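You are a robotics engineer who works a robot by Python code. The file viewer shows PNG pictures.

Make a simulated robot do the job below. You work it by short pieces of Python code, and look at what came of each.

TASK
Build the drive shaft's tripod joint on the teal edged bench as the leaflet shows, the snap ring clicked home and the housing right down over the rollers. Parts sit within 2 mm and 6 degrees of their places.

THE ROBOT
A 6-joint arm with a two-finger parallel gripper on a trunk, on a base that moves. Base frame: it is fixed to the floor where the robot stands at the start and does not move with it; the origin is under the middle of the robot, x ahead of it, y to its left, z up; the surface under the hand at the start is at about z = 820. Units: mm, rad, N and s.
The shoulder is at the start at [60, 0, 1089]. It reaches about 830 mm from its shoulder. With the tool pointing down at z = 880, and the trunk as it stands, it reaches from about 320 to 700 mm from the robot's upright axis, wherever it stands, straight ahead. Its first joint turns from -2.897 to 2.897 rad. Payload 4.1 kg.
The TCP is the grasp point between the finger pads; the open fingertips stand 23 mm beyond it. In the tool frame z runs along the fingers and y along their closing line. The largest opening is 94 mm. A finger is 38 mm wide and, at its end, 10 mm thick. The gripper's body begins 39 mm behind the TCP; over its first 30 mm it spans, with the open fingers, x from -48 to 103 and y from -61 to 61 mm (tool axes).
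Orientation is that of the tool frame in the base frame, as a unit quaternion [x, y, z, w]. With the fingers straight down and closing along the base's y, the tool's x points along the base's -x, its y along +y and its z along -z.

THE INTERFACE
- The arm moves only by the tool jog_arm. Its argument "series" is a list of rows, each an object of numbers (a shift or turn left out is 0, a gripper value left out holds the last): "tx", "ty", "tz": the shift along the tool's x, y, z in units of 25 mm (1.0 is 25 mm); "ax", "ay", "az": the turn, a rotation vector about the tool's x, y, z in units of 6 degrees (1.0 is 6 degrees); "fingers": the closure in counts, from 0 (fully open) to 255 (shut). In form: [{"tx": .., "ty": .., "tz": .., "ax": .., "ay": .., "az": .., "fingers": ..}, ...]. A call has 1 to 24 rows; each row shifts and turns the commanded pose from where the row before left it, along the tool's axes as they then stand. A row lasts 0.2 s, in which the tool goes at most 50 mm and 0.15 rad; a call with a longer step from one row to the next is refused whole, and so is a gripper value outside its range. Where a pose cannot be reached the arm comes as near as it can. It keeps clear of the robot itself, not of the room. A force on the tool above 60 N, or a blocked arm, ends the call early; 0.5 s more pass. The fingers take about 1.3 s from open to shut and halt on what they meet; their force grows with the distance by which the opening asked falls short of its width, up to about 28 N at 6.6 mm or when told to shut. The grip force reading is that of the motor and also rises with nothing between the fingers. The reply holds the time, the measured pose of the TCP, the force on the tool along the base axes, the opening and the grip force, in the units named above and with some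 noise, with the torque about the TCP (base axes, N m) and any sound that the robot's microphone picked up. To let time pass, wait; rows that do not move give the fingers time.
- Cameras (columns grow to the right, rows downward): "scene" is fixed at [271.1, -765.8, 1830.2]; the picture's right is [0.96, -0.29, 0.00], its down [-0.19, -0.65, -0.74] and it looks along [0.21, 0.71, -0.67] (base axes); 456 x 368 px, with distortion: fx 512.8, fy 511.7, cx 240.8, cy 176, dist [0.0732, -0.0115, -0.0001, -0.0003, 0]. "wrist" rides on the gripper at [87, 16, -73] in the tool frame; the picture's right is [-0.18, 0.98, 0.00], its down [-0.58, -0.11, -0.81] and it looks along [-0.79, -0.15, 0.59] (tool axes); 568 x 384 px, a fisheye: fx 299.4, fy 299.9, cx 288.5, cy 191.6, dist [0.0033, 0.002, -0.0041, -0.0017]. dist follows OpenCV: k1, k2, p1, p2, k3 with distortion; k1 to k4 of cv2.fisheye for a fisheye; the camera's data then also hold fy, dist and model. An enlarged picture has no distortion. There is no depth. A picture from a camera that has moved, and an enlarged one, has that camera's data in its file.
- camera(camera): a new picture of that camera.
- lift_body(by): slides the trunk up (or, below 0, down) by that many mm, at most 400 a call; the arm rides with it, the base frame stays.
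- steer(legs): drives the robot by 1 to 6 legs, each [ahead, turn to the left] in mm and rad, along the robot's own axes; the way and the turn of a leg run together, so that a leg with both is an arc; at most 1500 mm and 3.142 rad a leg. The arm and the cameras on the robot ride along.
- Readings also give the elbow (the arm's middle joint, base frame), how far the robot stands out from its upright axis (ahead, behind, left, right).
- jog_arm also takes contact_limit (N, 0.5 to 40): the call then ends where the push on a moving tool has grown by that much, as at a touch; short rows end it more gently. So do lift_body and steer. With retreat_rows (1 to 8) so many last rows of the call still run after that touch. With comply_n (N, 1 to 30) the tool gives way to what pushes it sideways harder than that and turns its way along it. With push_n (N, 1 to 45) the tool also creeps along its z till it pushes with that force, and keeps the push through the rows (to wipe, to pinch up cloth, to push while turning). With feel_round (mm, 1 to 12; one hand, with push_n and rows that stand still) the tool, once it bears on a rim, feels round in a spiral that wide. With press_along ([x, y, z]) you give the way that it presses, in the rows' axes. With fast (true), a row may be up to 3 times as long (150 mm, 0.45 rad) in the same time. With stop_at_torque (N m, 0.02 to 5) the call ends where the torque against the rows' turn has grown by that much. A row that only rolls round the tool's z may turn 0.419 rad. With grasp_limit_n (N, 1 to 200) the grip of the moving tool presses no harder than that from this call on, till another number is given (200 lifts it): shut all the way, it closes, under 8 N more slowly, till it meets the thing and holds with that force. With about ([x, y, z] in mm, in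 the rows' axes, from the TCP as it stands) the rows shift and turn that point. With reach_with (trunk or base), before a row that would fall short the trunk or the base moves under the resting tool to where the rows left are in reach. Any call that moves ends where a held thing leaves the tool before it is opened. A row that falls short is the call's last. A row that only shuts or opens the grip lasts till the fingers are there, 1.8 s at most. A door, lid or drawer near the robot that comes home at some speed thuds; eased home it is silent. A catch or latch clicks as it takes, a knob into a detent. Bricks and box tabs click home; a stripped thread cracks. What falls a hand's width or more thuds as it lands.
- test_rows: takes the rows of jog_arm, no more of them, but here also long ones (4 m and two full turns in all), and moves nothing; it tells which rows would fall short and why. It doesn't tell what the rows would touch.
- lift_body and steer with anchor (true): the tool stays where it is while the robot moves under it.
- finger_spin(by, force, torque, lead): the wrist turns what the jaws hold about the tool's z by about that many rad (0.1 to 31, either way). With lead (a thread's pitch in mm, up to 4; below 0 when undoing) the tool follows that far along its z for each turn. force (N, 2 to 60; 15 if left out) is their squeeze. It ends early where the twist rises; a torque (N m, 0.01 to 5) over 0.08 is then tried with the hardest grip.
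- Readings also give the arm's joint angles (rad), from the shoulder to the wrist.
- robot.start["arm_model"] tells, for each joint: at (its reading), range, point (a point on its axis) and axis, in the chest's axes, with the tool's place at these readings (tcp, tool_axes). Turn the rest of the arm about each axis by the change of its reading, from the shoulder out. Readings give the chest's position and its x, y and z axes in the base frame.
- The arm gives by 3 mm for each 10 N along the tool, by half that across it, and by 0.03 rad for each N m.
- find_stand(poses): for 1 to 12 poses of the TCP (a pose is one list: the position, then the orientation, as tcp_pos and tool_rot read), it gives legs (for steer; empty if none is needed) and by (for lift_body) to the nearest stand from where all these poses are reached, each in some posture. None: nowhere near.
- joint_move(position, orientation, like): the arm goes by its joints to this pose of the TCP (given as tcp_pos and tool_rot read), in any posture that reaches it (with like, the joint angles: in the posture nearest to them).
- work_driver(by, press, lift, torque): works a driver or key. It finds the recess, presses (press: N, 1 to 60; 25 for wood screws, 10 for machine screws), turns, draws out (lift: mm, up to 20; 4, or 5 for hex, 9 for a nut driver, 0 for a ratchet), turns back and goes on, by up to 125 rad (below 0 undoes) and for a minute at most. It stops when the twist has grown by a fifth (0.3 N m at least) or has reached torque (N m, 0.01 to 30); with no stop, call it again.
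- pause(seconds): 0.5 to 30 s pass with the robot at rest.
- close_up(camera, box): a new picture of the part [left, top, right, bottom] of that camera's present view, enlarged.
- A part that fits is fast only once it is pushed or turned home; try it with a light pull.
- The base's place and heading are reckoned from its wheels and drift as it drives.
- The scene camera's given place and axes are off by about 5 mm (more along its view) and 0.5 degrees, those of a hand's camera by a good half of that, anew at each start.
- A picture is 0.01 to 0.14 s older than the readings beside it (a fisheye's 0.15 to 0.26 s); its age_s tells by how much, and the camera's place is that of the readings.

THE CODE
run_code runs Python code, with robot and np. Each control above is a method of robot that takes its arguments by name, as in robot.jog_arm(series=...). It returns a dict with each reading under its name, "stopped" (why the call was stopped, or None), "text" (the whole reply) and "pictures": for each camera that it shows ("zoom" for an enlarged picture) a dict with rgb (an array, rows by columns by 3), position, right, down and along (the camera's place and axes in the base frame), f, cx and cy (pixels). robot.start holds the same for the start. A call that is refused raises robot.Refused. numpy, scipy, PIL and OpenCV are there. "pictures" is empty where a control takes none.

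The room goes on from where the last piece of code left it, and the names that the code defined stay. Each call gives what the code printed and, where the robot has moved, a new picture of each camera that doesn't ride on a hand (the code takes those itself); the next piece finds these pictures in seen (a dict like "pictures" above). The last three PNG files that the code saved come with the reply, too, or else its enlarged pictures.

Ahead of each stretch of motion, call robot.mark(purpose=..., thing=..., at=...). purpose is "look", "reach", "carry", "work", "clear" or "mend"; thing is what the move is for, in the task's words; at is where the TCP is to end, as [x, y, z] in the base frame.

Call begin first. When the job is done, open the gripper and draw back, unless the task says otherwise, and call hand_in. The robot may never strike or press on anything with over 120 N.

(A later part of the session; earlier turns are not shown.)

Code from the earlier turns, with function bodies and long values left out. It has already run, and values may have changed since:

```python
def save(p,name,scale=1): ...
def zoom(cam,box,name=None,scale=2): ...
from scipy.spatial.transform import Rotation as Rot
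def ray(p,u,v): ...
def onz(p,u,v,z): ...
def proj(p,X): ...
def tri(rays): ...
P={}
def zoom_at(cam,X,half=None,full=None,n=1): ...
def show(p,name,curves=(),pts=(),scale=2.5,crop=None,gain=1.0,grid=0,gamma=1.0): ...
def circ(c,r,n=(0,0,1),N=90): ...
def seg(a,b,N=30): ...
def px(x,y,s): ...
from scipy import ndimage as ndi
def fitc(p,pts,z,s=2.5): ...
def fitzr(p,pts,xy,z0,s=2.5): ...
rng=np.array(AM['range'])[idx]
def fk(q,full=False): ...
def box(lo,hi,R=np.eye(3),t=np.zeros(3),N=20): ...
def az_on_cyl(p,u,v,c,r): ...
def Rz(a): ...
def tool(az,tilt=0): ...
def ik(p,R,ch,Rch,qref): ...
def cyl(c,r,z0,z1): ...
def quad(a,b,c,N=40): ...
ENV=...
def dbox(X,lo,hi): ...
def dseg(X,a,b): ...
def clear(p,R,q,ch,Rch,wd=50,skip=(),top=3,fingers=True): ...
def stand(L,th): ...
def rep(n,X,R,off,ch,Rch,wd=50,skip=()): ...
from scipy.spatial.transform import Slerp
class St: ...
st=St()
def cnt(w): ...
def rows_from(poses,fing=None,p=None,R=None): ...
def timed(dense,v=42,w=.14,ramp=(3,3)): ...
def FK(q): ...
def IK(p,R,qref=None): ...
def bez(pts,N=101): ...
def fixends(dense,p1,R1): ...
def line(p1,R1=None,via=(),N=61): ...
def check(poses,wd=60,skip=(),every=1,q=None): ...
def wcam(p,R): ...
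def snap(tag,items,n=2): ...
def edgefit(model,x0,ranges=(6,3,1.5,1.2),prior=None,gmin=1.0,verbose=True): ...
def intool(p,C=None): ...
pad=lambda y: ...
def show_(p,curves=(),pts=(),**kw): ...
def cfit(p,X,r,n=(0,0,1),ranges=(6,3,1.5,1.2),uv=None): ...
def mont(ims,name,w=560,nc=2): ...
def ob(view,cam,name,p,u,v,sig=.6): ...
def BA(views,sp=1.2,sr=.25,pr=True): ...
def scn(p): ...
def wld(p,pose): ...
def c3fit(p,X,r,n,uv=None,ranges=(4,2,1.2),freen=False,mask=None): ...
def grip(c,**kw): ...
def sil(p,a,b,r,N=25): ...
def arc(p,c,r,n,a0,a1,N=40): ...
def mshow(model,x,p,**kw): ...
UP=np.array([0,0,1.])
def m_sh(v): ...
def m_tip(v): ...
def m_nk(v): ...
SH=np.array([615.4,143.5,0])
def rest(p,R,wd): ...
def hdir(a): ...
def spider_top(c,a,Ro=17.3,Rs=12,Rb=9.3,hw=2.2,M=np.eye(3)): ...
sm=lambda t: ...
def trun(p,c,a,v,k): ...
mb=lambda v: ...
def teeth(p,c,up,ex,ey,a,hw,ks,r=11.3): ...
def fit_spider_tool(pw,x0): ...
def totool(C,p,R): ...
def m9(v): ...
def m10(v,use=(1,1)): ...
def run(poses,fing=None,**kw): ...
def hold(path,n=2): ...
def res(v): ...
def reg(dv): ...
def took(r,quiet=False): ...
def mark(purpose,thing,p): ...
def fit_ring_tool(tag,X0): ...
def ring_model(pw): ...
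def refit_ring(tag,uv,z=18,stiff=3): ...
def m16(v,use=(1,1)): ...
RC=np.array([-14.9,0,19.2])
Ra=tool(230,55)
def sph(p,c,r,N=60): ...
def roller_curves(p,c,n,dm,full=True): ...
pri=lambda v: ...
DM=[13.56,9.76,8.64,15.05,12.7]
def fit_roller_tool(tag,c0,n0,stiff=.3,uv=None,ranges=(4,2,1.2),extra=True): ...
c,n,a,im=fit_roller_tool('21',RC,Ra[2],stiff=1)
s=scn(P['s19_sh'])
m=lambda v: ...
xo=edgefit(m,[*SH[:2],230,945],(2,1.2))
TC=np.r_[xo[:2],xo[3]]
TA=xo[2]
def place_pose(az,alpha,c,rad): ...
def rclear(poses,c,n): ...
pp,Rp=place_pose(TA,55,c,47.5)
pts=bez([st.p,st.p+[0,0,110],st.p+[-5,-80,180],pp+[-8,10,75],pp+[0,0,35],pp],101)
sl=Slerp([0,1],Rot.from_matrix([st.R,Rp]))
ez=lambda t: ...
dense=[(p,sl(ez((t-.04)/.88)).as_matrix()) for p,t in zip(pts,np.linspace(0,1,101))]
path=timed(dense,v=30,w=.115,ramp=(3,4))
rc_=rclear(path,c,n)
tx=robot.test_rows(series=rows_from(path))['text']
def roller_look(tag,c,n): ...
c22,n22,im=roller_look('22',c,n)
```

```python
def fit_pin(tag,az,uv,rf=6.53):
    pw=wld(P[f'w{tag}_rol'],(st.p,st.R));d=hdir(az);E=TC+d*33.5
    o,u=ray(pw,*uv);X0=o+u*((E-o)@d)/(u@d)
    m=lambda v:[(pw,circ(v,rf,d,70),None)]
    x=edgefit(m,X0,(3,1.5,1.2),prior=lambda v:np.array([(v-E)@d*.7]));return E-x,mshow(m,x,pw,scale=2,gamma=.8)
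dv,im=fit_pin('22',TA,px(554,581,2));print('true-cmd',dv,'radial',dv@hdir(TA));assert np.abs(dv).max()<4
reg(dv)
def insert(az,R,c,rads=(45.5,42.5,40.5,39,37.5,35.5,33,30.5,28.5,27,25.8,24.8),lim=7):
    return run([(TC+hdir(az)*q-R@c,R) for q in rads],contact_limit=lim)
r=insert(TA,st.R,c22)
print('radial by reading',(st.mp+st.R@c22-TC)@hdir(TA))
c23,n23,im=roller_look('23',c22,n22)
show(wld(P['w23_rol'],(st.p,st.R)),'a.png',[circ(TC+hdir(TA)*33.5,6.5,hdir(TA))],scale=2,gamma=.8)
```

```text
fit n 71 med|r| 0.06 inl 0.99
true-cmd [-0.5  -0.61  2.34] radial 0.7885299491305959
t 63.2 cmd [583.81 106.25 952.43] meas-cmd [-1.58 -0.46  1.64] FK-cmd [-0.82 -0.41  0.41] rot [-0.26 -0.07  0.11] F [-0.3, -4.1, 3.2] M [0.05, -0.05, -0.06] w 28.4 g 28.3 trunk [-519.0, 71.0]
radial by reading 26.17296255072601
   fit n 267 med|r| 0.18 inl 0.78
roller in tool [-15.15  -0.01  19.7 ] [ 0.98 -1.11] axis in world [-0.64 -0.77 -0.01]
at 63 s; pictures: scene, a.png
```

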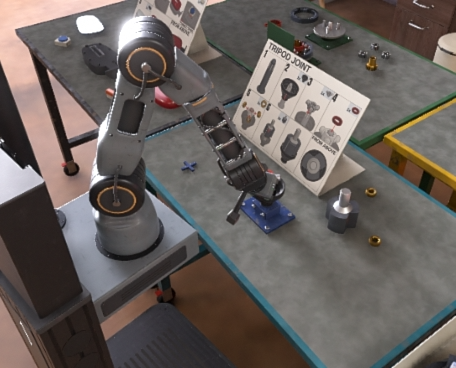

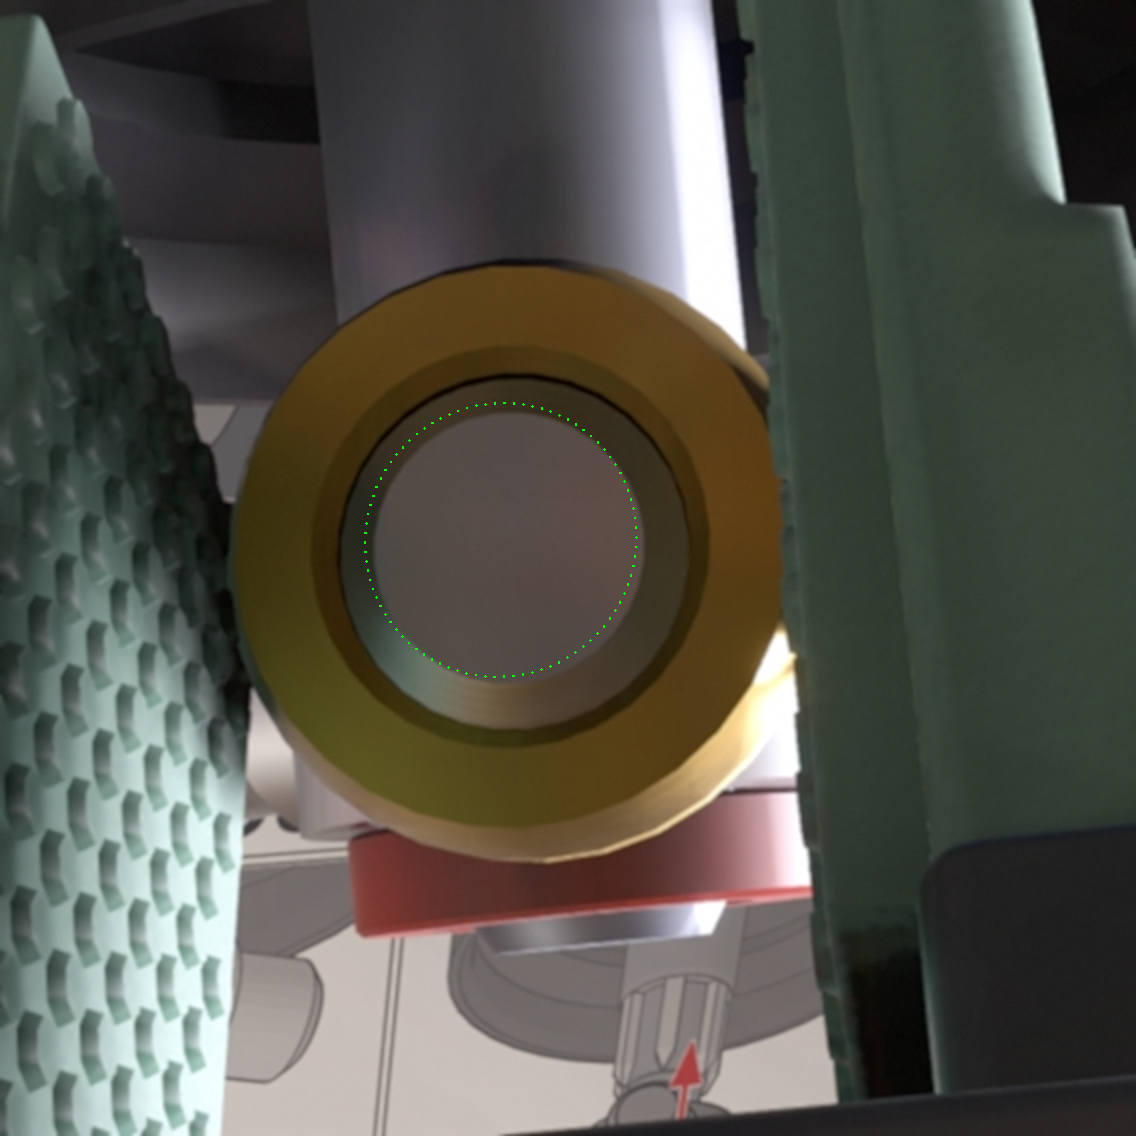

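```python
def seat(tag,c,n,az):
    pw=intool(P[f'w{tag}_rol']);d=st.R.T@hdir(az)
    x=edgefit(lambda v:[(pw,circ(v,6.53,d,70),None)],c+d*7,(3,1.5,1.2));print('pin end beyond roller centre',(x-c)@d,'lateral',np.linalg.norm(np.cross(x-c,d)))
seat('23',c23,n23,TA)
RP={}
for k in'BC':
    s=scn(P['s0_'+k]);rgb=np.asarray(s['rgb'],float);mk=(rgb[...,0]>rgb[...,2]*1.8)&(rgb[...,0]>50);lab,nn=ndi.label(ndi.binary_fill_holes(mk))
    j=min(range(1,nn+1),key=lambda j:-(lab==j).sum()+10*np.hypot(*(np.array(ndi.center_of_mass(lab==j))-[186,228])));v,u=ndi.center_of_mass(lab==j)
    x=edgefit(lambda v:roller_curves(s,np.r_[v,826.2],UP,DM),onz(s,u,v,826.2)[:2],(3,1.2));RP[k]=np.r_[x,826.2];print(k,RP[k]);ENV[k]=cyl(RP[k],15,820,833)
s=scn(P['s0_house'])
hc,hr=fitc(s,[(327,598),(359,760),(603,853),(778,764)],820);zt=fitzr(s,[(362,371),(398,532),(647,624),(824,537),(775,351)],hc,875);print(hc,hr,zt,fitzr(s,[(567,205),(630,163),(703,213),(640,257)],hc,935))
print([np.degrees(np.arctan2(*(onz(s,*px(*q,2.5),zt[0])-hc)[1::-1])).round(1) for q in[(362,371),(398,532),(647,624),(824,537),(775,351)]])
ENV['house']=np.vstack([cyl(hc,42,820,878),cyl(hc,13,878,934)])
def rol_env(az): return np.vstack([circ(TC+hdir(az)*q,rr,hdir(az),24) for q,rr in((20.2,13.6),(26.5,15),(32.8,13.6))])
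for az in(20,30,40,50): rep(f'C {az}',RP['C'],tool(az,55),RC,st.ch,st.Rch,skip=['C'])
for al in(48,52,55):
    for az in(62,68,74): rep(f'B {az} {al}',RP['B'],tool(az,al),RC,st.ch,st.Rch,skip=['B'])
for q in(26,50): rep('t350',TC+hdir(350)*q,tool(350,-35),RC,st.ch,st.Rch)
```

```text
fit n 70 med|r| 0.09 inl 1.00
pin end beyond roller centre 7.0427421518892475 lateral 0.1061920209053817
   fit n 72 med|r| 0.36 inl 0.62
B [1052.08  187.56  826.2 ]
   fit n 177 med|r| 0.28 inl 0.71
C [844.58 -39.33 826.2 ]
[792.95  52.31 820.  ] 42.04233873061596 [877.35  41.78] [933.46  11.32]
[np.float64(137.1), np.float64(-167.9), np.float64(-103.5), np.float64(-48.2), np.float64(16.8)]
C 20 500 [0.83 1.01 1.62 2.03 0.63 0.57] [(11.6, 'body', 'house'), (14.8, 'box', 'table'), (29.7, 'body', 'table')]
C 30 519 [0.87 1.05 1.53 1.74 0.72 0.7 ] [(14.8, 'box', 'table'), (20.0, 'body', 'house'), (29.7, 'body', 'table')]
C 40 541 [0.9  1.1  1.42 1.5  0.83 0.8 ] [(14.8, 'box', 'table'), (28.7, 'body', 'house'), (29.7, 'body', 'table')]
C 50 565 [0.92 1.16 1.28 1.31 0.96 0.87] [(14.8, 'box', 'table'), (29.7, 'body', 'table'), (37.5, 'body', 'house')]
B 62 48 747 None None
B 68 48 759 None None
B 74 48 773 None None
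B 62 52 744 None None
B 68 52 758 None None
B 74 52 772 None None
B 62 55 743 None None
B 68 55 757 None None
B 74 55 772 None None
t350 513 [ 0.4   0.75  1.56  0.15  1.43 -2.95] [(21.2, 'cam', 'house'), (33.6, 'brk', 'house'), (46.7, 'body', 'sp')]
t350 537 [ 0.41  0.81  1.44  0.14  1.49 -2.95] [(22.0, 'cam', 'house'), (31.7, 'brk', 'house'), (60.8, 'body', 'sp')]
at 63 s; pictures: none, as the robot has not moved
```

```python
s=scn(P['s0_house']);x=edgefit(lambda v:roller_curves(s,np.r_[v,826.2],UP,DM),onz(s,*px(1018,205,2.5),832.5)[:2],(3,1.2));RP['B']=np.r_[x,826.2];print(RP['B']);ENV['B']=cyl(RP['B'],15,820,833)
for al in(48,52):
    for az in(62,68,74): rep(f'B {az} {al}',RP['B'],tool(az,al),RC,st.ch,st.Rch,skip=['B'])
def release(az,push=1.0):
    F=np.array(st.r['ft_force'],float)+[0,0,.4]-hdir(az)*push;Ft=st.R.T@F;d=st.R@(Ft*[.15,.15,.3])
    mark('clear','roller',st.p+UP*30)
    return run([(st.p+d,st.R)]*4,[255,cnt(40),cnt(40),cnt(40)])
def jpath(ways,qrefs,N=201):
    qs=[IK(st.p,st.R)]+[IK(p,R,q) for (p,R),q in zip(ways,qrefs)]
    return fixends([FK(q) for q in bez(qs,N)],*ways[-1])
release(TA);ENV['r230']=rol_env(230)
Rc_=tool(40,55);pg=RP['C']-Rc_@RC;ppre=pg+UP*32;qe=[0,0,0,1.5,.8,.8]
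dense=jpath([(st.p+hdir(TA)*22+UP*45,st.R),(st.p+[10,-90,50],st.R),(ppre+UP*70,Rc_),(ppre,Rc_)],[st.q,st.q,qe,qe])
path=timed(dense,v=42,w=.148,ramp=(2.5,3));print(len(path));check(path,wd=40)
print(robot.test_rows(series=rows_from(path[:24]))['text'])
```

```text
fit n 173 med|r| 0.31 inl 0.65
[919.49 124.41 826.2 ]
B 62 48 620 [0.6  1.32 0.86 1.05 0.92 1.28] [(8.3, 'body', 'house'), (19.4, 'box', 'house'), (21.3, 'fore', 'house')]
B 68 48 634 [0.6  1.4  0.71 0.98 1.04 1.3 ] [(9.7, 'body', 'house'), (23.2, 'box', 'table'), (27.4, 'fore', 'house')]
B 74 48 647 [0.61 1.51 0.49 0.92 1.19 1.34] [(13.6, 'body', 'house'), (23.2, 'box', 'table'), (28.8, 'fore', 'house')]
B 62 52 619 [0.61 1.33 0.87 1.15 0.95 1.2 ] [(2.8, 'body', 'house'), (16.9, 'flange', 'house'), (17.8, 'fore', 'house')]
B 68 52 633 [0.62 1.41 0.72 1.07 1.06 1.23] [(4.2, 'body', 'house'), (18.4, 'box', 'table'), (23.8, 'flange', 'house')]
B 74 52 648 [0.62 1.53 0.47 0.99 1.21 1.29] [(9.3, 'body', 'house'), (18.4, 'box', 'table'), (25.8, 'fore', 'house')]
t 64.5 cmd [583.62 105.47 953.5 ] meas-cmd [-0.79  1.22  1.67] FK-cmd [-0.65  0.62  0.23] rot [-0.41  0.02  0.05] F [-0.9, -0.7, 0.1] M [-0.01, 0.01, 0.0] w 39.8 g 0.0 trunk [-519.0, 71.0]
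   >> mean force: [0.11, 0.27, 0.07]
25
0 [583.  99. 968.] [ 0.69  0.15  2.51  1.31  0.56 -2.26] dq 0.09 lim 0.06 [(5.0, 'f1', 'r230'), (9.8, 'f1', 'sp')]
1 [594.  81. 984.] [ 0.75  0.14  2.46  1.21  0.61 -2.08] dq 0.18 lim 0.11 [(14.3, 'f1', 'r230'), (18.1, 'f1', 'sp')]
2 [609.  68. 990.] [ 0.78  0.16  2.4   1.17  0.65 -1.91] dq 0.16 lim 0.16 [(21.2, 'f1', 'r230'), (24.9, 'f1', 'sp')]
3 [622.  57. 993.] [ 0.8   0.19  2.35  1.16  0.67 -1.76] dq 0.15 lim 0.22 [(28.4, 'f1', 'r230'), (32.4, 'f1', 'sp')]
4 [636.  48. 995.] [ 0.82  0.23  2.3   1.15  0.69 -1.62] dq 0.14 lim 0.27 [(39.0, 'f1', 'r230'), (43.7, 'f1', 'sp')]
5 [649.  40. 996.] [ 0.83  0.26  2.25  1.15  0.7  -1.48] dq 0.14 lim 0.31 [(52.4, 'f1', 'r230'), (55.6, 'f1', 'sp')]
6 [662.  32. 995.] [ 0.85  0.3   2.2   1.15  0.72 -1.34] dq 0.14 lim 0.36 [(66.9, 'f1', 'sp'), (66.9, 'f1', 'r230')]
7 [674.  25. 994.] [ 0.86  0.33  2.16  1.16  0.73 -1.2 ] dq 0.14 lim 0.41 [(75.6, 'f1', 'sp'), (80.8, 'f1', 'boot')]
8 [687.  18. 993.] [ 0.86  0.37  2.11  1.17  0.74 -1.06] dq 0.14 lim 0.45 [(87.0, 'f1', 'sp'), (88.0, 'f2', 'house')]
9 [699.  12. 991.] [ 0.87  0.41  2.07  1.18  0.75 -0.93] dq 0.14 lim 0.50 [(78.8, 'f1', 'house'), (82.8, 'f2', 'house')]
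10 [711.   6. 988.] [ 0.88  0.44  2.02  1.19  0.76 -0.79] dq 0.14 lim 0.54 [(71.2, 'f1', 'house'), (78.3, 'f2', 'house')]
11 [722.  -0. 985.] [ 0.88  0.48  1.98  1.2   0.77 -0.66] dq 0.13 lim 0.59 [(65.6, 'f1', 'house'), (74.8, 'f2', 'house')]
12 [734.  -6. 982.] [ 0.89  0.52  1.94  1.22  0.78 -0.52] dq 0.13 lim 0.63 [(60.4, 'f1', 'house'), (69.9, 'f2', 'house')]
13 [745. -11. 978.] [ 0.89  0.56  1.89  1.23  0.78 -0.39] dq 0.13 lim 0.67 [(55.0, 'f1', 'house'), (62.9, 'f2', 'house')]
14 [756. -15. 973.] [ 0.89  0.6   1.85  1.25  0.79 -0.26] dq 0.13 lim 0.72 [(50.5, 'f1', 'house'), (54.5, 'f2', 'house')]
15 [766. -20. 968.] [ 0.9   0.63  1.81  1.27  0.8  -0.12] dq 0.13 lim 0.76 [(47.2, 'f2', 'house'), (48.6, 'f1', 'house')]
16 [777. -24. 962.] [0.9  0.67 1.76 1.29 0.81 0.01] dq 0.13 lim 0.80 [(41.4, 'f2', 'house'), (49.9, 'f1', 'house')]
17 [787. -28. 956.] [0.9  0.71 1.72 1.3  0.81 0.14] dq 0.13 lim 0.84 [(37.9, 'f2', 'house'), (54.4, 'f1', 'house')]
18 [797. -32. 949.] [0.9  0.76 1.68 1.32 0.82 0.27] dq 0.13 lim 0.89 [(35.4, 'f2', 'house'), (61.6, 'f1', 'house')]
19 [806. -35. 941.] [0.9  0.8  1.64 1.35 0.82 0.4 ] dq 0.13 lim 0.93 [(34.3, 'f2', 'house'), (70.8, 'f1', 'house')]
20 [816. -38. 932.] [0.9  0.84 1.59 1.37 0.83 0.53] dq 0.13 lim 0.97 [(34.7, 'f2', 'house'), (66.5, 'body', 'house')]
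21 [824. -41. 921.] [0.9  0.89 1.55 1.39 0.83 0.65] dq 0.13 lim 1.02 [(30.0, 'f2', 'house'), (57.2, 'f2', 'C')]
22 [833. -43. 908.] [0.9  0.94 1.51 1.42 0.84 0.77] dq 0.12 lim 1.06 [(28.1, 'f2', 'house'), (44.6, 'f2', 'C')]
23 [838. -44. 894.] [0.9  0.98 1.47 1.45 0.84 0.84] dq 0.07 lim 1.08 [(28.2, 'f2', 'house'), (32.2, 'f2', 'C')]
24 [839. -44. 881.] [0.9  1.02 1.46 1.47 0.84 0.85] dq 0.03 lim 1.04 [(20.3, 'f1', 'C'), (20.4, 'f2', 'C')]
every row is in reach
at 65 s; pictures: scene
```

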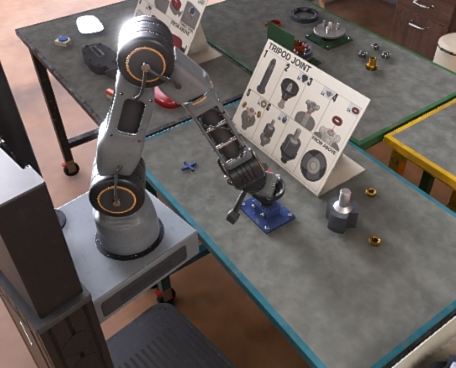

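```python
def retreat(az):
    return [(st.p+hdir(az)*a+UP*b,st.R) for a,b in((3,7),(8,22))]
def jpath(ways,qrefs,N=201,pre=()):
    sp,sR=st.p,st.R
    if pre: st.p,st.R=pre[-1]
    qs=[IK(st.p,st.R)]+[IK(p,R,q) for (p,R),q in zip(ways,qrefs)]
    d=fixends([FK(q) for q in bez(qs,N)],*ways[-1]);st.p,st.R=sp,sR;return d
def go(path,fing=None,nh=2):
    path=hold(path,nh);k=len(path)-24
    if k>0: 
        r=run(path[:k],fing)
        if r['stopped']: return r
    return run(path[max(k,0):],fing)
pre=retreat(TA)
dense=jpath([(pre[-1][0]+[10,-50,45],st.R),(ppre+UP*75,Rc_),(ppre,Rc_)],[st.q,qe,qe],pre=pre)
path=timed(dense,v=42,w=.148,ramp=(1.5,3));print(len(path));check(pre+path,wd=40,every=4)
run(pre);mark('reach','roller',pg)
r=run(hold(path,2))
def look_roller_table(tag,cW):
    snap(tag,dict(rol=(cW-st.off,48)));P['s'+tag]=zoom_at('scene',cW+UP*25,n=2)
    pw=wld(P[f'w{tag}_rol'],(st.p,st.R));rgb=np.asarray(pw['rgb'],float)
    mk=ndi.binary_fill_holes(ndi.binary_closing((rgb[...,0]>rgb[...,2]*1.6+5),iterations=2));lab,nn=ndi.label(mk);j=np.bincount(lab.ravel())[1:].argmax()+1
    v,u=ndi.center_of_mass(lab==j);c0=st.R.T@(onz(pw,u,v,cW[2]+2)-UP*2-st.p)
    c,n,a,im=fit_roller_tool(tag,c0,st.R[2],stiff=10,ranges=(4,2,1.2))
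    dv=cW-(st.p+st.R@c);print('true-cmd',dv,a);return dv,im
dv,im=look_roller_table('24',RP['C']);im.save('a.png')
show(scn(P['s24']),'b.png',[box([-18.75,20.7,-23],[18.75,30,23],st.R,st.p+dv)])
P['s24_sh']=zoom_at('scene',SH+UP*940,n=3);show(P['s24_sh'],'c.png')
```

```text
24
0 [582. 103. 960.] [ 0.67  0.17  2.52  1.36  0.54 -2.3 ] dq 0.05 lim 0.05 [(5.4, 'f1', 'r230'), (5.9, 'f2', 'r230')]
4 [621.  68. 998.] [ 0.77  0.17  2.36  1.16  0.66 -1.76] dq 0.15 lim 0.20 [(23.9, 'f1', 'r230'), (28.2, 'f1', 'sp')]
8 [ 673.   40. 1002.] [ 0.82  0.3   2.18  1.16  0.72 -1.19] dq 0.14 lim 0.39 [(68.0, 'f1', 'sp'), (73.9, 'f1', 'shaft')]
12 [722.  16. 996.] [ 0.85  0.45  2.    1.2   0.76 -0.64] dq 0.14 lim 0.57 [(68.0, 'f2', 'house'), (68.2, 'f1', 'house')]
16 [767.  -7. 979.] [ 0.87  0.6   1.82  1.26  0.79 -0.1 ] dq 0.13 lim 0.74 [(42.1, 'f2', 'house'), (51.5, 'f1', 'house')]
20 [808. -27. 949.] [0.89 0.78 1.65 1.34 0.82 0.42] dq 0.13 lim 0.92 [(26.7, 'f2', 'house'), (67.4, 'f1', 'house')]
24 [838. -43. 895.] [0.9  0.98 1.47 1.45 0.84 0.85] dq 0.07 lim 1.08 [(28.2, 'f2', 'house'), (33.3, 'f2', 'C')]
25 [839. -44. 881.] [0.9  1.02 1.46 1.47 0.84 0.85] dq 0.03 lim 1.04 [(20.3, 'f1', 'C'), (20.4, 'f2', 'C')]
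t 65.4 cmd [578.47  99.34 975.5 ] meas-cmd [-2.85  1.74  1.67] FK-cmd [-2.01  0.68  0.35] rot [-0.41  0.02  0.05] F [0.2, 0.3, 0.2] M [-0.04, 0.01, -0.01] w 39.8 g 0.1 trunk [-519.0, 71.0]
t 70.6 cmd [839.08 -43.95 881.42] meas-cmd [-0.85  0.03  0.35] FK-cmd [ 0.06 -1.01 -0.36] rot [-0.11  0.08  0.16] F [0.5, -0.3, 0.0] M [-0.01, 0.03, -0.03] w 39.8 g 0.1 trunk [-519.0, 71.0]
t 71.0 cmd [839.08 -43.95 881.42] meas-cmd [-0.75  0.23  0.25] FK-cmd [ 0.37 -0.13 -0.55] rot [-0.3   0.01  0.06] F [0.1, -0.2, -0.2] M [0.01, 0.02, 0.06] w 39.8 g 0.1 trunk [-519.0, 71.0]
   >> mean force: [-0.13, 0.14, 0.32]
   fit n 290 med|r| 0.11 inl 0.93
true-cmd [ 0.37  1.69 -1.9 ] [-0.63  0.81]
at 71 s; pictures: scene, a.png, b.png, c.png
```

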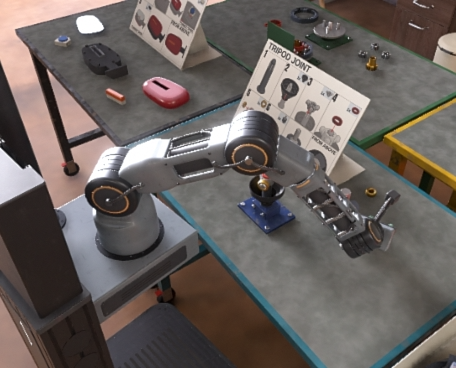

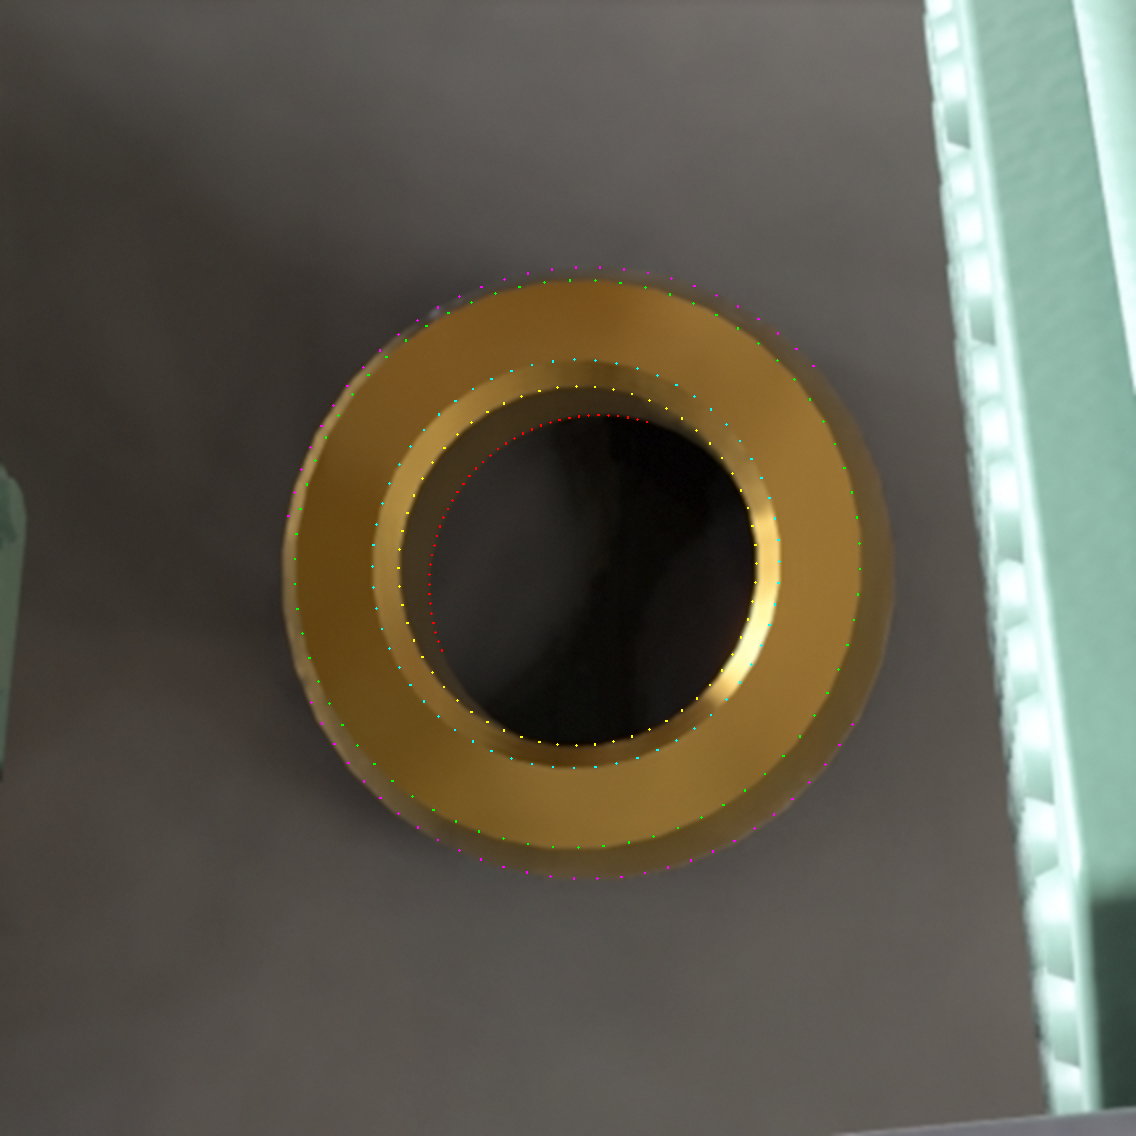

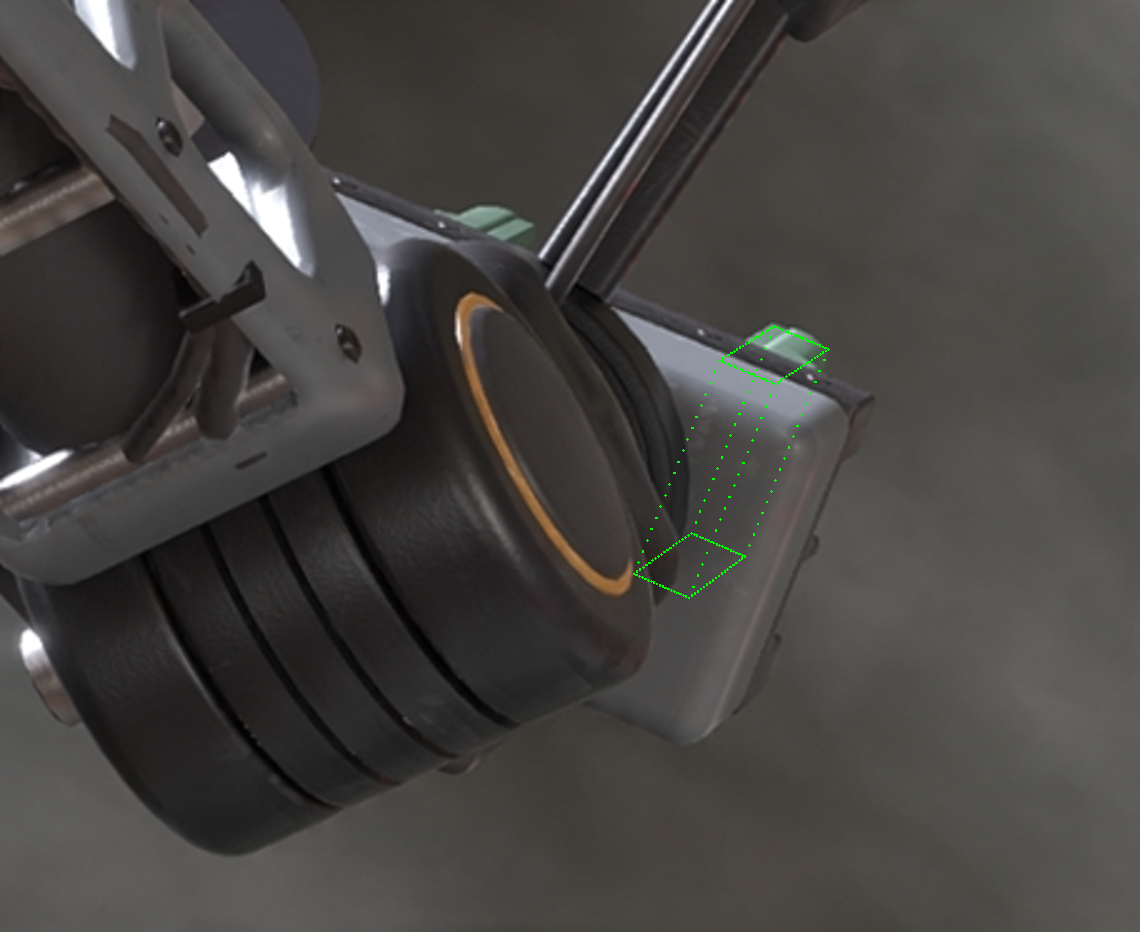

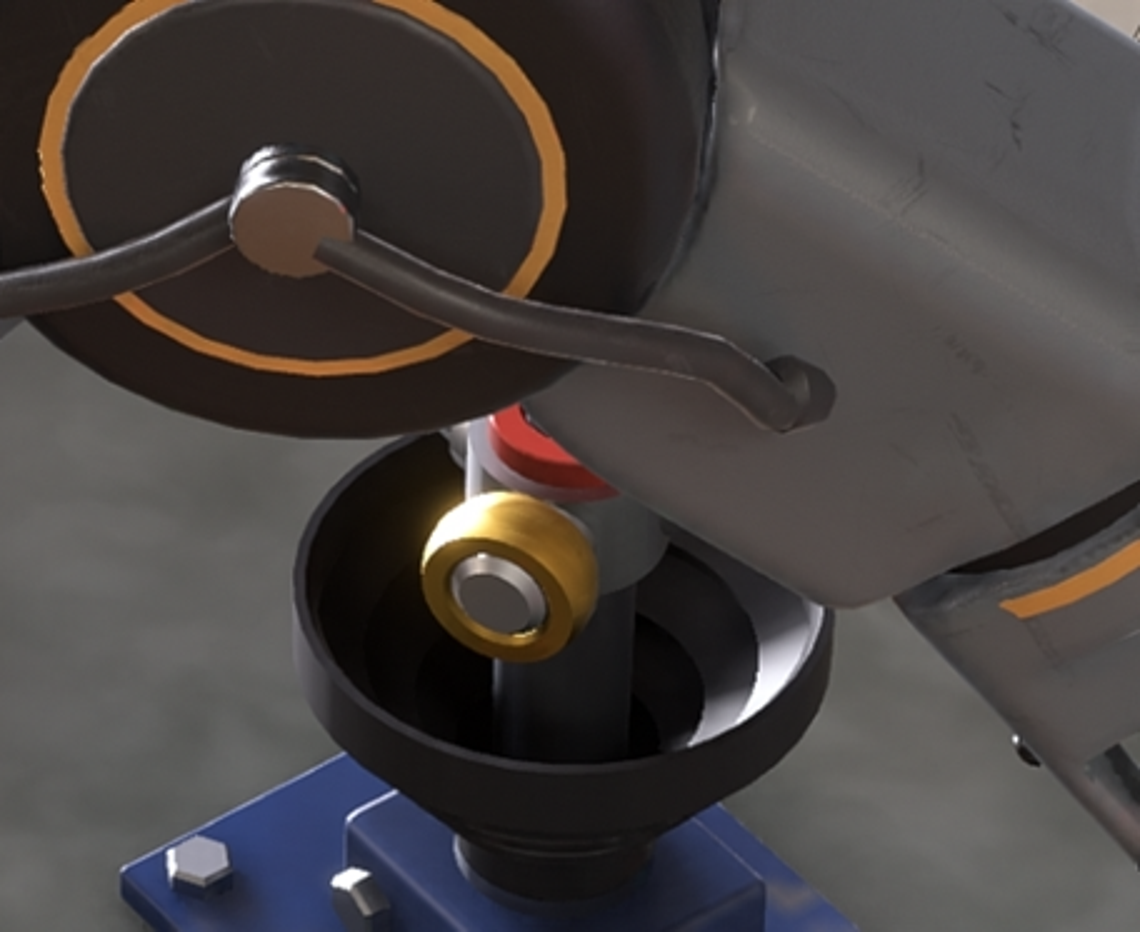

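```python
reg(dv);pg=RP['C']-st.R@RC+UP*.3
r=run(hold(timed(line(pg,via=[pg+UP*15]),v=12,ramp=(2,4)),2))
snap('25',dict(rol=(st.p-st.off+st.R@RC,52)))
c,n,a,im=fit_roller_tool('25',RC,st.R[2],stiff=10,ranges=(6,3,1.2));eh=(c-RC)@st.R[2];print(c,a,'height err',eh)
assert np.linalg.norm(c-RC)<2
d=st.R@(c-RC);d[2]=min(0,d[2]+.2)
r=run([(st.p+d,st.R)]*4,255)
snap('26',dict(rol=(st.p-st.off+st.R@RC,52)))
c,n,a,im=fit_roller_tool('26',RC,st.R[2],stiff=1);print(c,a);im.save('a.png')
ENV.pop('C')
A2=TA+120;pp,Rp=place_pose(A2,55,c,48);qe=[0,0,0,.15,1.4,-2.95]
dense=jpath([(st.p+[0,-15,150],st.R),(pp+[25,-20,70],Rp),(pp+hdir(A2)*22+UP*15,Rp),(pp,Rp)],[st.q,qe,qe,qe])
path=timed(dense,v=42,w=.148,ramp=(3,3));print(len(path));check(path,wd=29);print(rclear(path,c,n))
```

```text
t 72.5 cmd [839.08 -43.95 849.72] meas-cmd [-0.47 -1.08  2.06] FK-cmd [-0.06 -0.87 -0.87] rot [-0.3   0.01  0.06] F [1.5, 0.4, 1.9] M [0.02, -0.03, -0.03] w 39.6 g 0.1 trunk [-519.0, 71.0]
   >> mean force: [0.89, -0.09, 1.39]
   fit n 290 med|r| 0.15 inl 0.90
[-15.03  -0.26  19.67] [-0.73  0.84] height err -0.37459701811955187
t 74.1 cmd [839.14 -43.55 849.54] meas-cmd [-1.04 -1.38  2.23] FK-cmd [-0.19 -0.98 -0.5 ] rot [-0.11 -0.08  0.03] F [-1.0, 1.2, 4.0] M [0.09, 0.02, -0.04] w 28.8 g 28.2 trunk [-519.0, 71.0]
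   >> mean force: [-0.73, 1.13, 3.32]
   fit n 288 med|r| 0.16 inl 0.83
[-14.85  -0.09  19.91] [-0.65  0.79]
37
0 [841. -44. 863.] [0.9  1.06 1.42 1.47 0.84 0.82] dq 0.03 lim 1.00 [(14.3, 'f2', 'table'), (14.7, 'f1', 'table')]
1 [842. -40. 884.] [0.9  1.02 1.43 1.42 0.86 0.79] dq 0.05 lim 1.04 [(30.8, 'f2', 'house'), (33.7, 'f2', 'table')]
2 [842. -31. 901.] [0.89 0.99 1.43 1.37 0.89 0.72] dq 0.08 lim 1.07 [(26.2, 'f2', 'house'), (46.7, 'body', 'house')]
3 [841. -22. 913.] [0.88 0.96 1.43 1.32 0.92 0.63] dq 0.09 lim 1.09 [(23.2, 'f2', 'house'), (44.1, 'body', 'house')]
4 [839. -13. 922.] [0.87 0.95 1.43 1.28 0.94 0.54] dq 0.09 lim 1.06 [(21.5, 'f2', 'house'), (43.6, 'body', 'house')]
5 [836.  -4. 930.] [0.85 0.93 1.42 1.23 0.97 0.44] dq 0.10 lim 1.04 [(21.1, 'f2', 'house'), (44.1, 'body', 'house')]
6 [833.   4. 936.] [0.84 0.92 1.42 1.19 0.99 0.35] dq 0.10 lim 1.02 [(14.0, 'f2', 'house'), (44.9, 'body', 'house')]
7 [830.  13. 941.] [0.83 0.91 1.42 1.15 1.01 0.25] dq 0.10 lim 0.99 [(6.0, 'f2', 'house'), (41.1, 'f1', 'house')]
8 [826.  21. 946.] [0.82 0.89 1.42 1.11 1.04 0.14] dq 0.10 lim 0.97 [(0.0, 'f2', 'house'), (34.8, 'f1', 'house')]
9 [822.  29. 950.] [0.8  0.88 1.41 1.07 1.06 0.04] dq 0.10 lim 0.95 [(0.0, 'f2', 'house'), (30.6, 'f1', 'house')]
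10 [818.  36. 953.] [ 0.79  0.88  1.41  1.03  1.08 -0.06] dq 0.10 lim 0.92 [(0.0, 'f2', 'house'), (28.7, 'f1', 'house')]
11 [814.  43. 956.] [ 0.78  0.87  1.41  1.    1.11 -0.17] dq 0.11 lim 0.90 [(0.0, 'f2', 'house'), (28.4, 'f1', 'house')]
12 [809.  50. 959.] [ 0.76  0.86  1.4   0.96  1.13 -0.28] dq 0.11 lim 0.88 [(0.0, 'f2', 'house'), (29.3, 'f1', 'house')]
13 [805.  57. 961.] [ 0.75  0.85  1.4   0.92  1.15 -0.38] dq 0.11 lim 0.86 [(0.0, 'f2', 'house'), (31.5, 'f1', 'house')]
14 [800.  63. 964.] [ 0.74  0.85  1.4   0.88  1.17 -0.49] dq 0.11 lim 0.83 [(0.0, 'f2', 'house'), (34.8, 'f1', 'house')]
15 [795.  68. 965.] [ 0.72  0.84  1.39  0.85  1.2  -0.6 ] dq 0.11 lim 0.81 [(0.0, 'f2', 'house'), (38.8, 'f1', 'house')]
16 [790.  74. 967.] [ 0.71  0.84  1.39  0.81  1.22 -0.71] dq 0.11 lim 0.79 [(1.5, 'f2', 'house'), (39.2, 'body', 'house')]
17 [785.  79. 968.] [ 0.7   0.83  1.39  0.77  1.24 -0.83] dq 0.11 lim 0.77 [(6.3, 'f2', 'house'), (37.5, 'body', 'house')]
18 [780.  84. 970.] [ 0.68  0.83  1.38  0.74  1.26 -0.94] dq 0.11 lim 0.75 [(11.2, 'f2', 'house'), (36.0, 'body', 'house')]
19 [774.  88. 971.] [ 0.67  0.82  1.38  0.7   1.28 -1.05] dq 0.11 lim 0.72 [(15.8, 'f2', 'house'), (35.1, 'body', 'house')]
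20 [769.  92. 972.] [ 0.66  0.82  1.37  0.66  1.3  -1.17] dq 0.11 lim 0.70 [(19.7, 'f2', 'house'), (34.4, 'body', 'house')]
21 [764.  96. 973.] [ 0.64  0.82  1.37  0.63  1.33 -1.28] dq 0.12 lim 0.68 [(23.0, 'f2', 'house'), (33.7, 'body', 'house')]
22 [759.  99. 973.] [ 0.63  0.81  1.37  0.59  1.35 -1.4 ] dq 0.12 lim 0.66 [(26.7, 'f2', 'house'), (34.5, 'body', 'house')]
23 [754. 102. 974.] [ 0.61  0.81  1.37  0.55  1.37 -1.51] dq 0.12 lim 0.64 [(30.8, 'f2', 'house'), (36.9, 'body', 'house')]
24 [749. 105. 975.] [ 0.6   0.81  1.36  0.52  1.39 -1.63] dq 0.12 lim 0.62 [(35.5, 'f2', 'house'), (39.2, 'body', 'house')]
25 [744. 108. 975.] [ 0.58  0.81  1.36  0.48  1.41 -1.75] dq 0.12 lim 0.60 [(40.5, 'f2', 'house'), (41.5, 'body', 'house')]
26 [740. 110. 976.] [ 0.57  0.81  1.36  0.44  1.43 -1.87] dq 0.12 lim 0.58 [(45.2, 'body', 'house'), (46.1, 'f2', 'house')]
27 [735. 112. 976.] [ 0.55  0.81  1.36  0.41  1.45 -1.99] dq 0.12 lim 0.56 [(50.7, 'body', 'house'), (52.1, 'f2', 'house')]
28 [730. 114. 976.] [ 0.54  0.81  1.35  0.37  1.47 -2.11] dq 0.12 lim 0.54 [(49.2, 'f1', 'sp'), (57.5, 'body', 'house')]
29 [726. 116. 976.] [ 0.52  0.81  1.35  0.34  1.48 -2.23] dq 0.12 lim 0.52 [(44.5, 'f1', 'sp'), (50.4, 'cam', 'house')]
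30 [722. 118. 976.] [ 0.5   0.81  1.35  0.3   1.5  -2.35] dq 0.12 lim 0.51 [(40.8, 'f1', 'sp'), (44.9, 'cam', 'house')]
31 [717. 120. 975.] [ 0.49  0.81  1.35  0.27  1.51 -2.48] dq 0.12 lim 0.49 [(38.1, 'f1', 'sp'), (41.9, 'cam', 'house')]
32 [713. 121. 974.] [ 0.47  0.81  1.36  0.23  1.53 -2.6 ] dq 0.12 lim 0.40 [(36.1, 'f1', 'sp'), (39.6, 'cam', 'house')]
33 [708. 123. 972.] [ 0.45  0.81  1.36  0.2   1.54 -2.72] dq 0.12 lim 0.28 [(32.6, 'f1', 'sp'), (37.7, 'cam', 'house')]
34 [702. 126. 968.] [ 0.44  0.81  1.37  0.16  1.54 -2.85] dq 0.12 lim 0.15 [(27.5, 'f1', 'sp'), (30.7, 'f2', 'sp')]
35 [695. 128. 961.] [ 0.42  0.81  1.4   0.14  1.53 -2.93] dq 0.08 lim 0.07 [(20.4, 'f1', 'sp'), (20.7, 'f2', 'sp')]
36 [686. 131. 953.] [ 0.41  0.8   1.45  0.14  1.49 -2.95] dq 0.05 lim 0.05 [(10.7, 'f2', 'sp'), (11.1, 'f1', 'sp')]
[49.0, 46.6, 40.5, 35.9, 31.7, 29.4, 29.5, 31.5, 26.8, 20.6, 15.4, 10.6, 7.1, 5.9, 7.6, 11.0, 15.5, 20.9, 26.6, 32.9, 39.2, 45.7, 52.4, 59.1, 65.6, 72.1, 69.8, 62.6, 55.7, 49.4, 43.7, 38.7, 34.0, 29.4, 23.9, 17.4, 7.7]
at 74 s; pictures: scene, a.png
```

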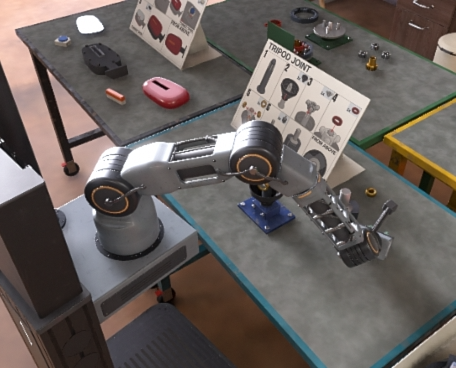

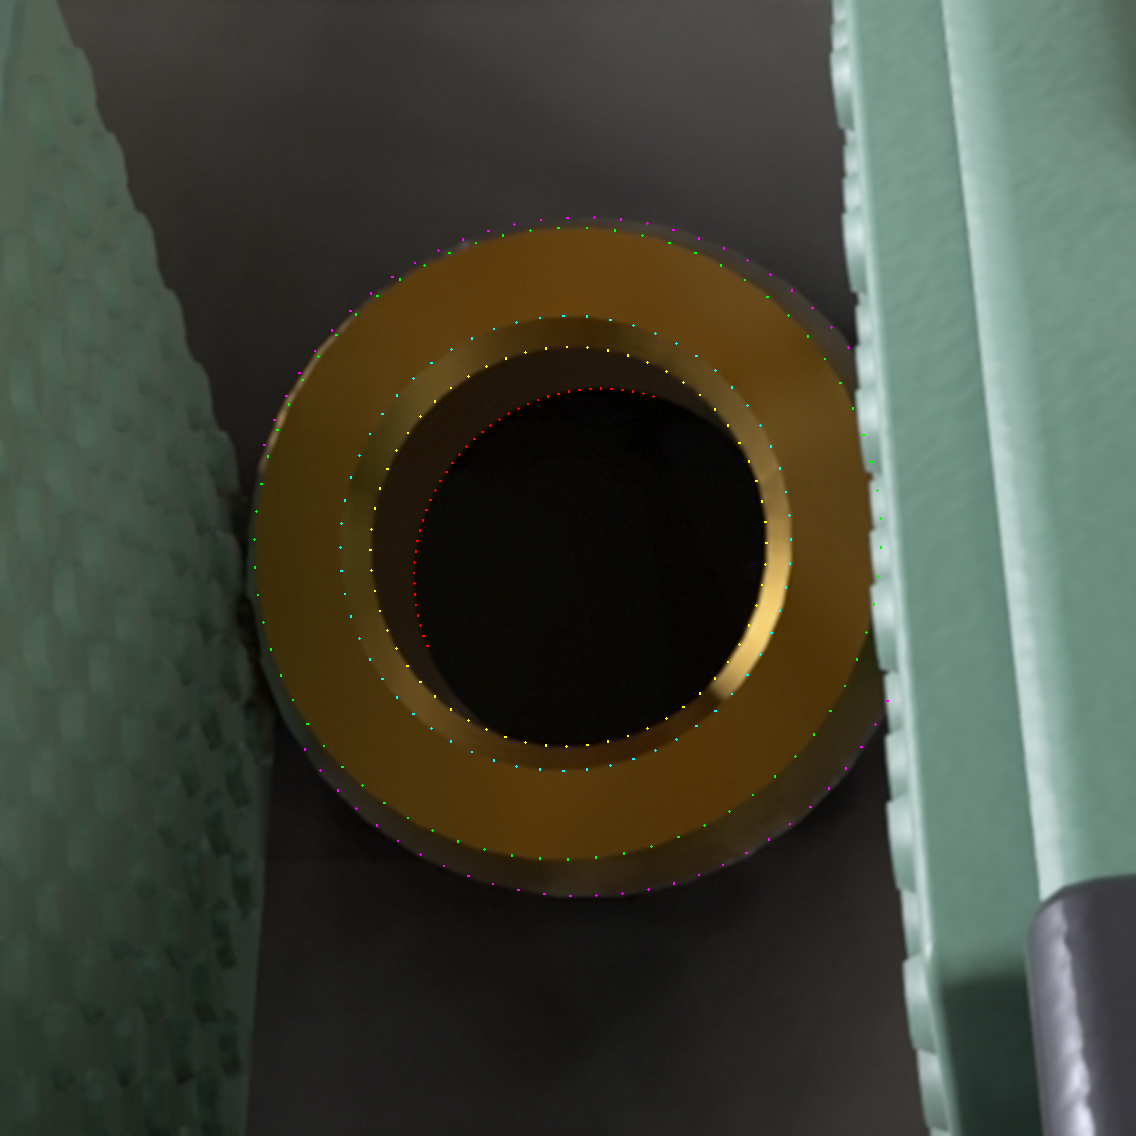

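```python
dense=jpath([(st.p+[0,-25,260],st.R),(pp+[25,-30,90],Rp),(pp+hdir(A2)*22+UP*15,Rp),(pp,Rp)],[st.q,qe,qe,qe])
path=timed(dense,v=42,w=.149,ramp=(3,3));print(len(path))
def worst(path,wd,skip=()):
    q=st.q;o=[]
    for p,R in path:
        q=IK(p,R,q);o.append((clear(p,R,q,st.ch,st.Rch,wd,skip,1)[0][0],round(float(min((q-rng[:,0]).min(),(rng[:,1]-q).min())),2)))
    return np.array(o).T
wv=worst(path,29);rc_=rclear(path,c,n);print(wv,rc_);assert wv[0].min()>10 and wv[0][3:-2].min()>18 and wv[1].min()>.03 and min(rc_)>6
mark('carry','roller',place_pose(A2,55,c,26.5)[0])
k=len(path)-22
assert 'every row' in robot.test_rows(series=rows_from(path[1::2]+path[-1:]))['text']
r=go(path)
c27,n27,im=roller_look('27',c,n);print(st.q)
show(wld(P['w27_rol'],(st.p,st.R)),'a.png',[circ(TC+hdir(A2)*33.5,6.5,hdir(A2))],scale=2,gamma=.8)
show(scn(P['s27']),'b.png',[circ(st.p+st.R@(c27-n27*6.35),13.56,hdir(A2))],gamma=.8)
```

```text
38
[[14.   39.4  42.7  48.5  48.2  44.   40.9  38.9  37.6  37.   36.7  36.8  37.1  37.7  38.6  39.7  39.9  39.7  39.5  39.5  39.5  39.8  40.5  41.5
  43.1  45.5  48.7  52.7  57.5  63.   60.3  55.5  51.1  45.9  39.2  30.7  20.5  10.7 ]
 [ 0.99  1.04  1.1   1.07  1.04  1.01  0.98  0.95  0.93  0.9   0.88  0.86  0.83  0.81  0.79  0.77  0.74  0.72  0.7   0.68  0.66  0.64  0.62  0.6
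   0.59  0.57  0.55  0.53  0.52  0.5   0.49  0.48  0.47  0.4   0.28  0.15  0.07  0.05]] [50.4, 53.4, 54.2, 58.4, 63.2, 62.4, 58.1, 54.6, 51.8, 49.3, 47.3, 45.9, 44.9, 44.8, 45.2, 46.1, 47.3, 48.8, 50.7, 53.1, 55.6, 58.1, 60.9, 64.1, 67.7, 71.7, 76.0, 80.5, 73.6, 66.5, 59.8, 53.3, 46.9, 40.3, 33.4, 25.5, 17.3, 7.7]
t 77.7 cmd [ 801.5    52.2  1009.39] meas-cmd [-1.4  -1.03 -0.41] FK-cmd [-0.07 -0.55 -1.09] rot [-0.17  0.11  0.01] F [-0.2, 0.1, 0.2] M [-0.02, 0.02, -0.02] w 28.8 g 27.5 trunk [-519.0, 71.0]
t 82.5 cmd [685.55 130.7  952.71] meas-cmd [-0.25  2.17 -0.34] FK-cmd [ 0.18  1.51 -1.71] rot [ 0.04  0.16 -0.17] F [-0.2, 0.4, -0.4] M [-0.03, -0.01, -0.01] w 28.8 g 27.9 trunk [-519.0, 71.0]
   >> mean force: [0.28, -0.01, -0.92]
   fit n 287 med|r| 0.23 inl 0.81
roller in tool [-14.75  -0.11  19.86] [-0.03  0.34] axis in world [ 0.98 -0.19  0.01]
[ 0.41  0.81  1.45  0.14  1.49 -2.95]
at 83 s; pictures: scene, a.png, b.png
```

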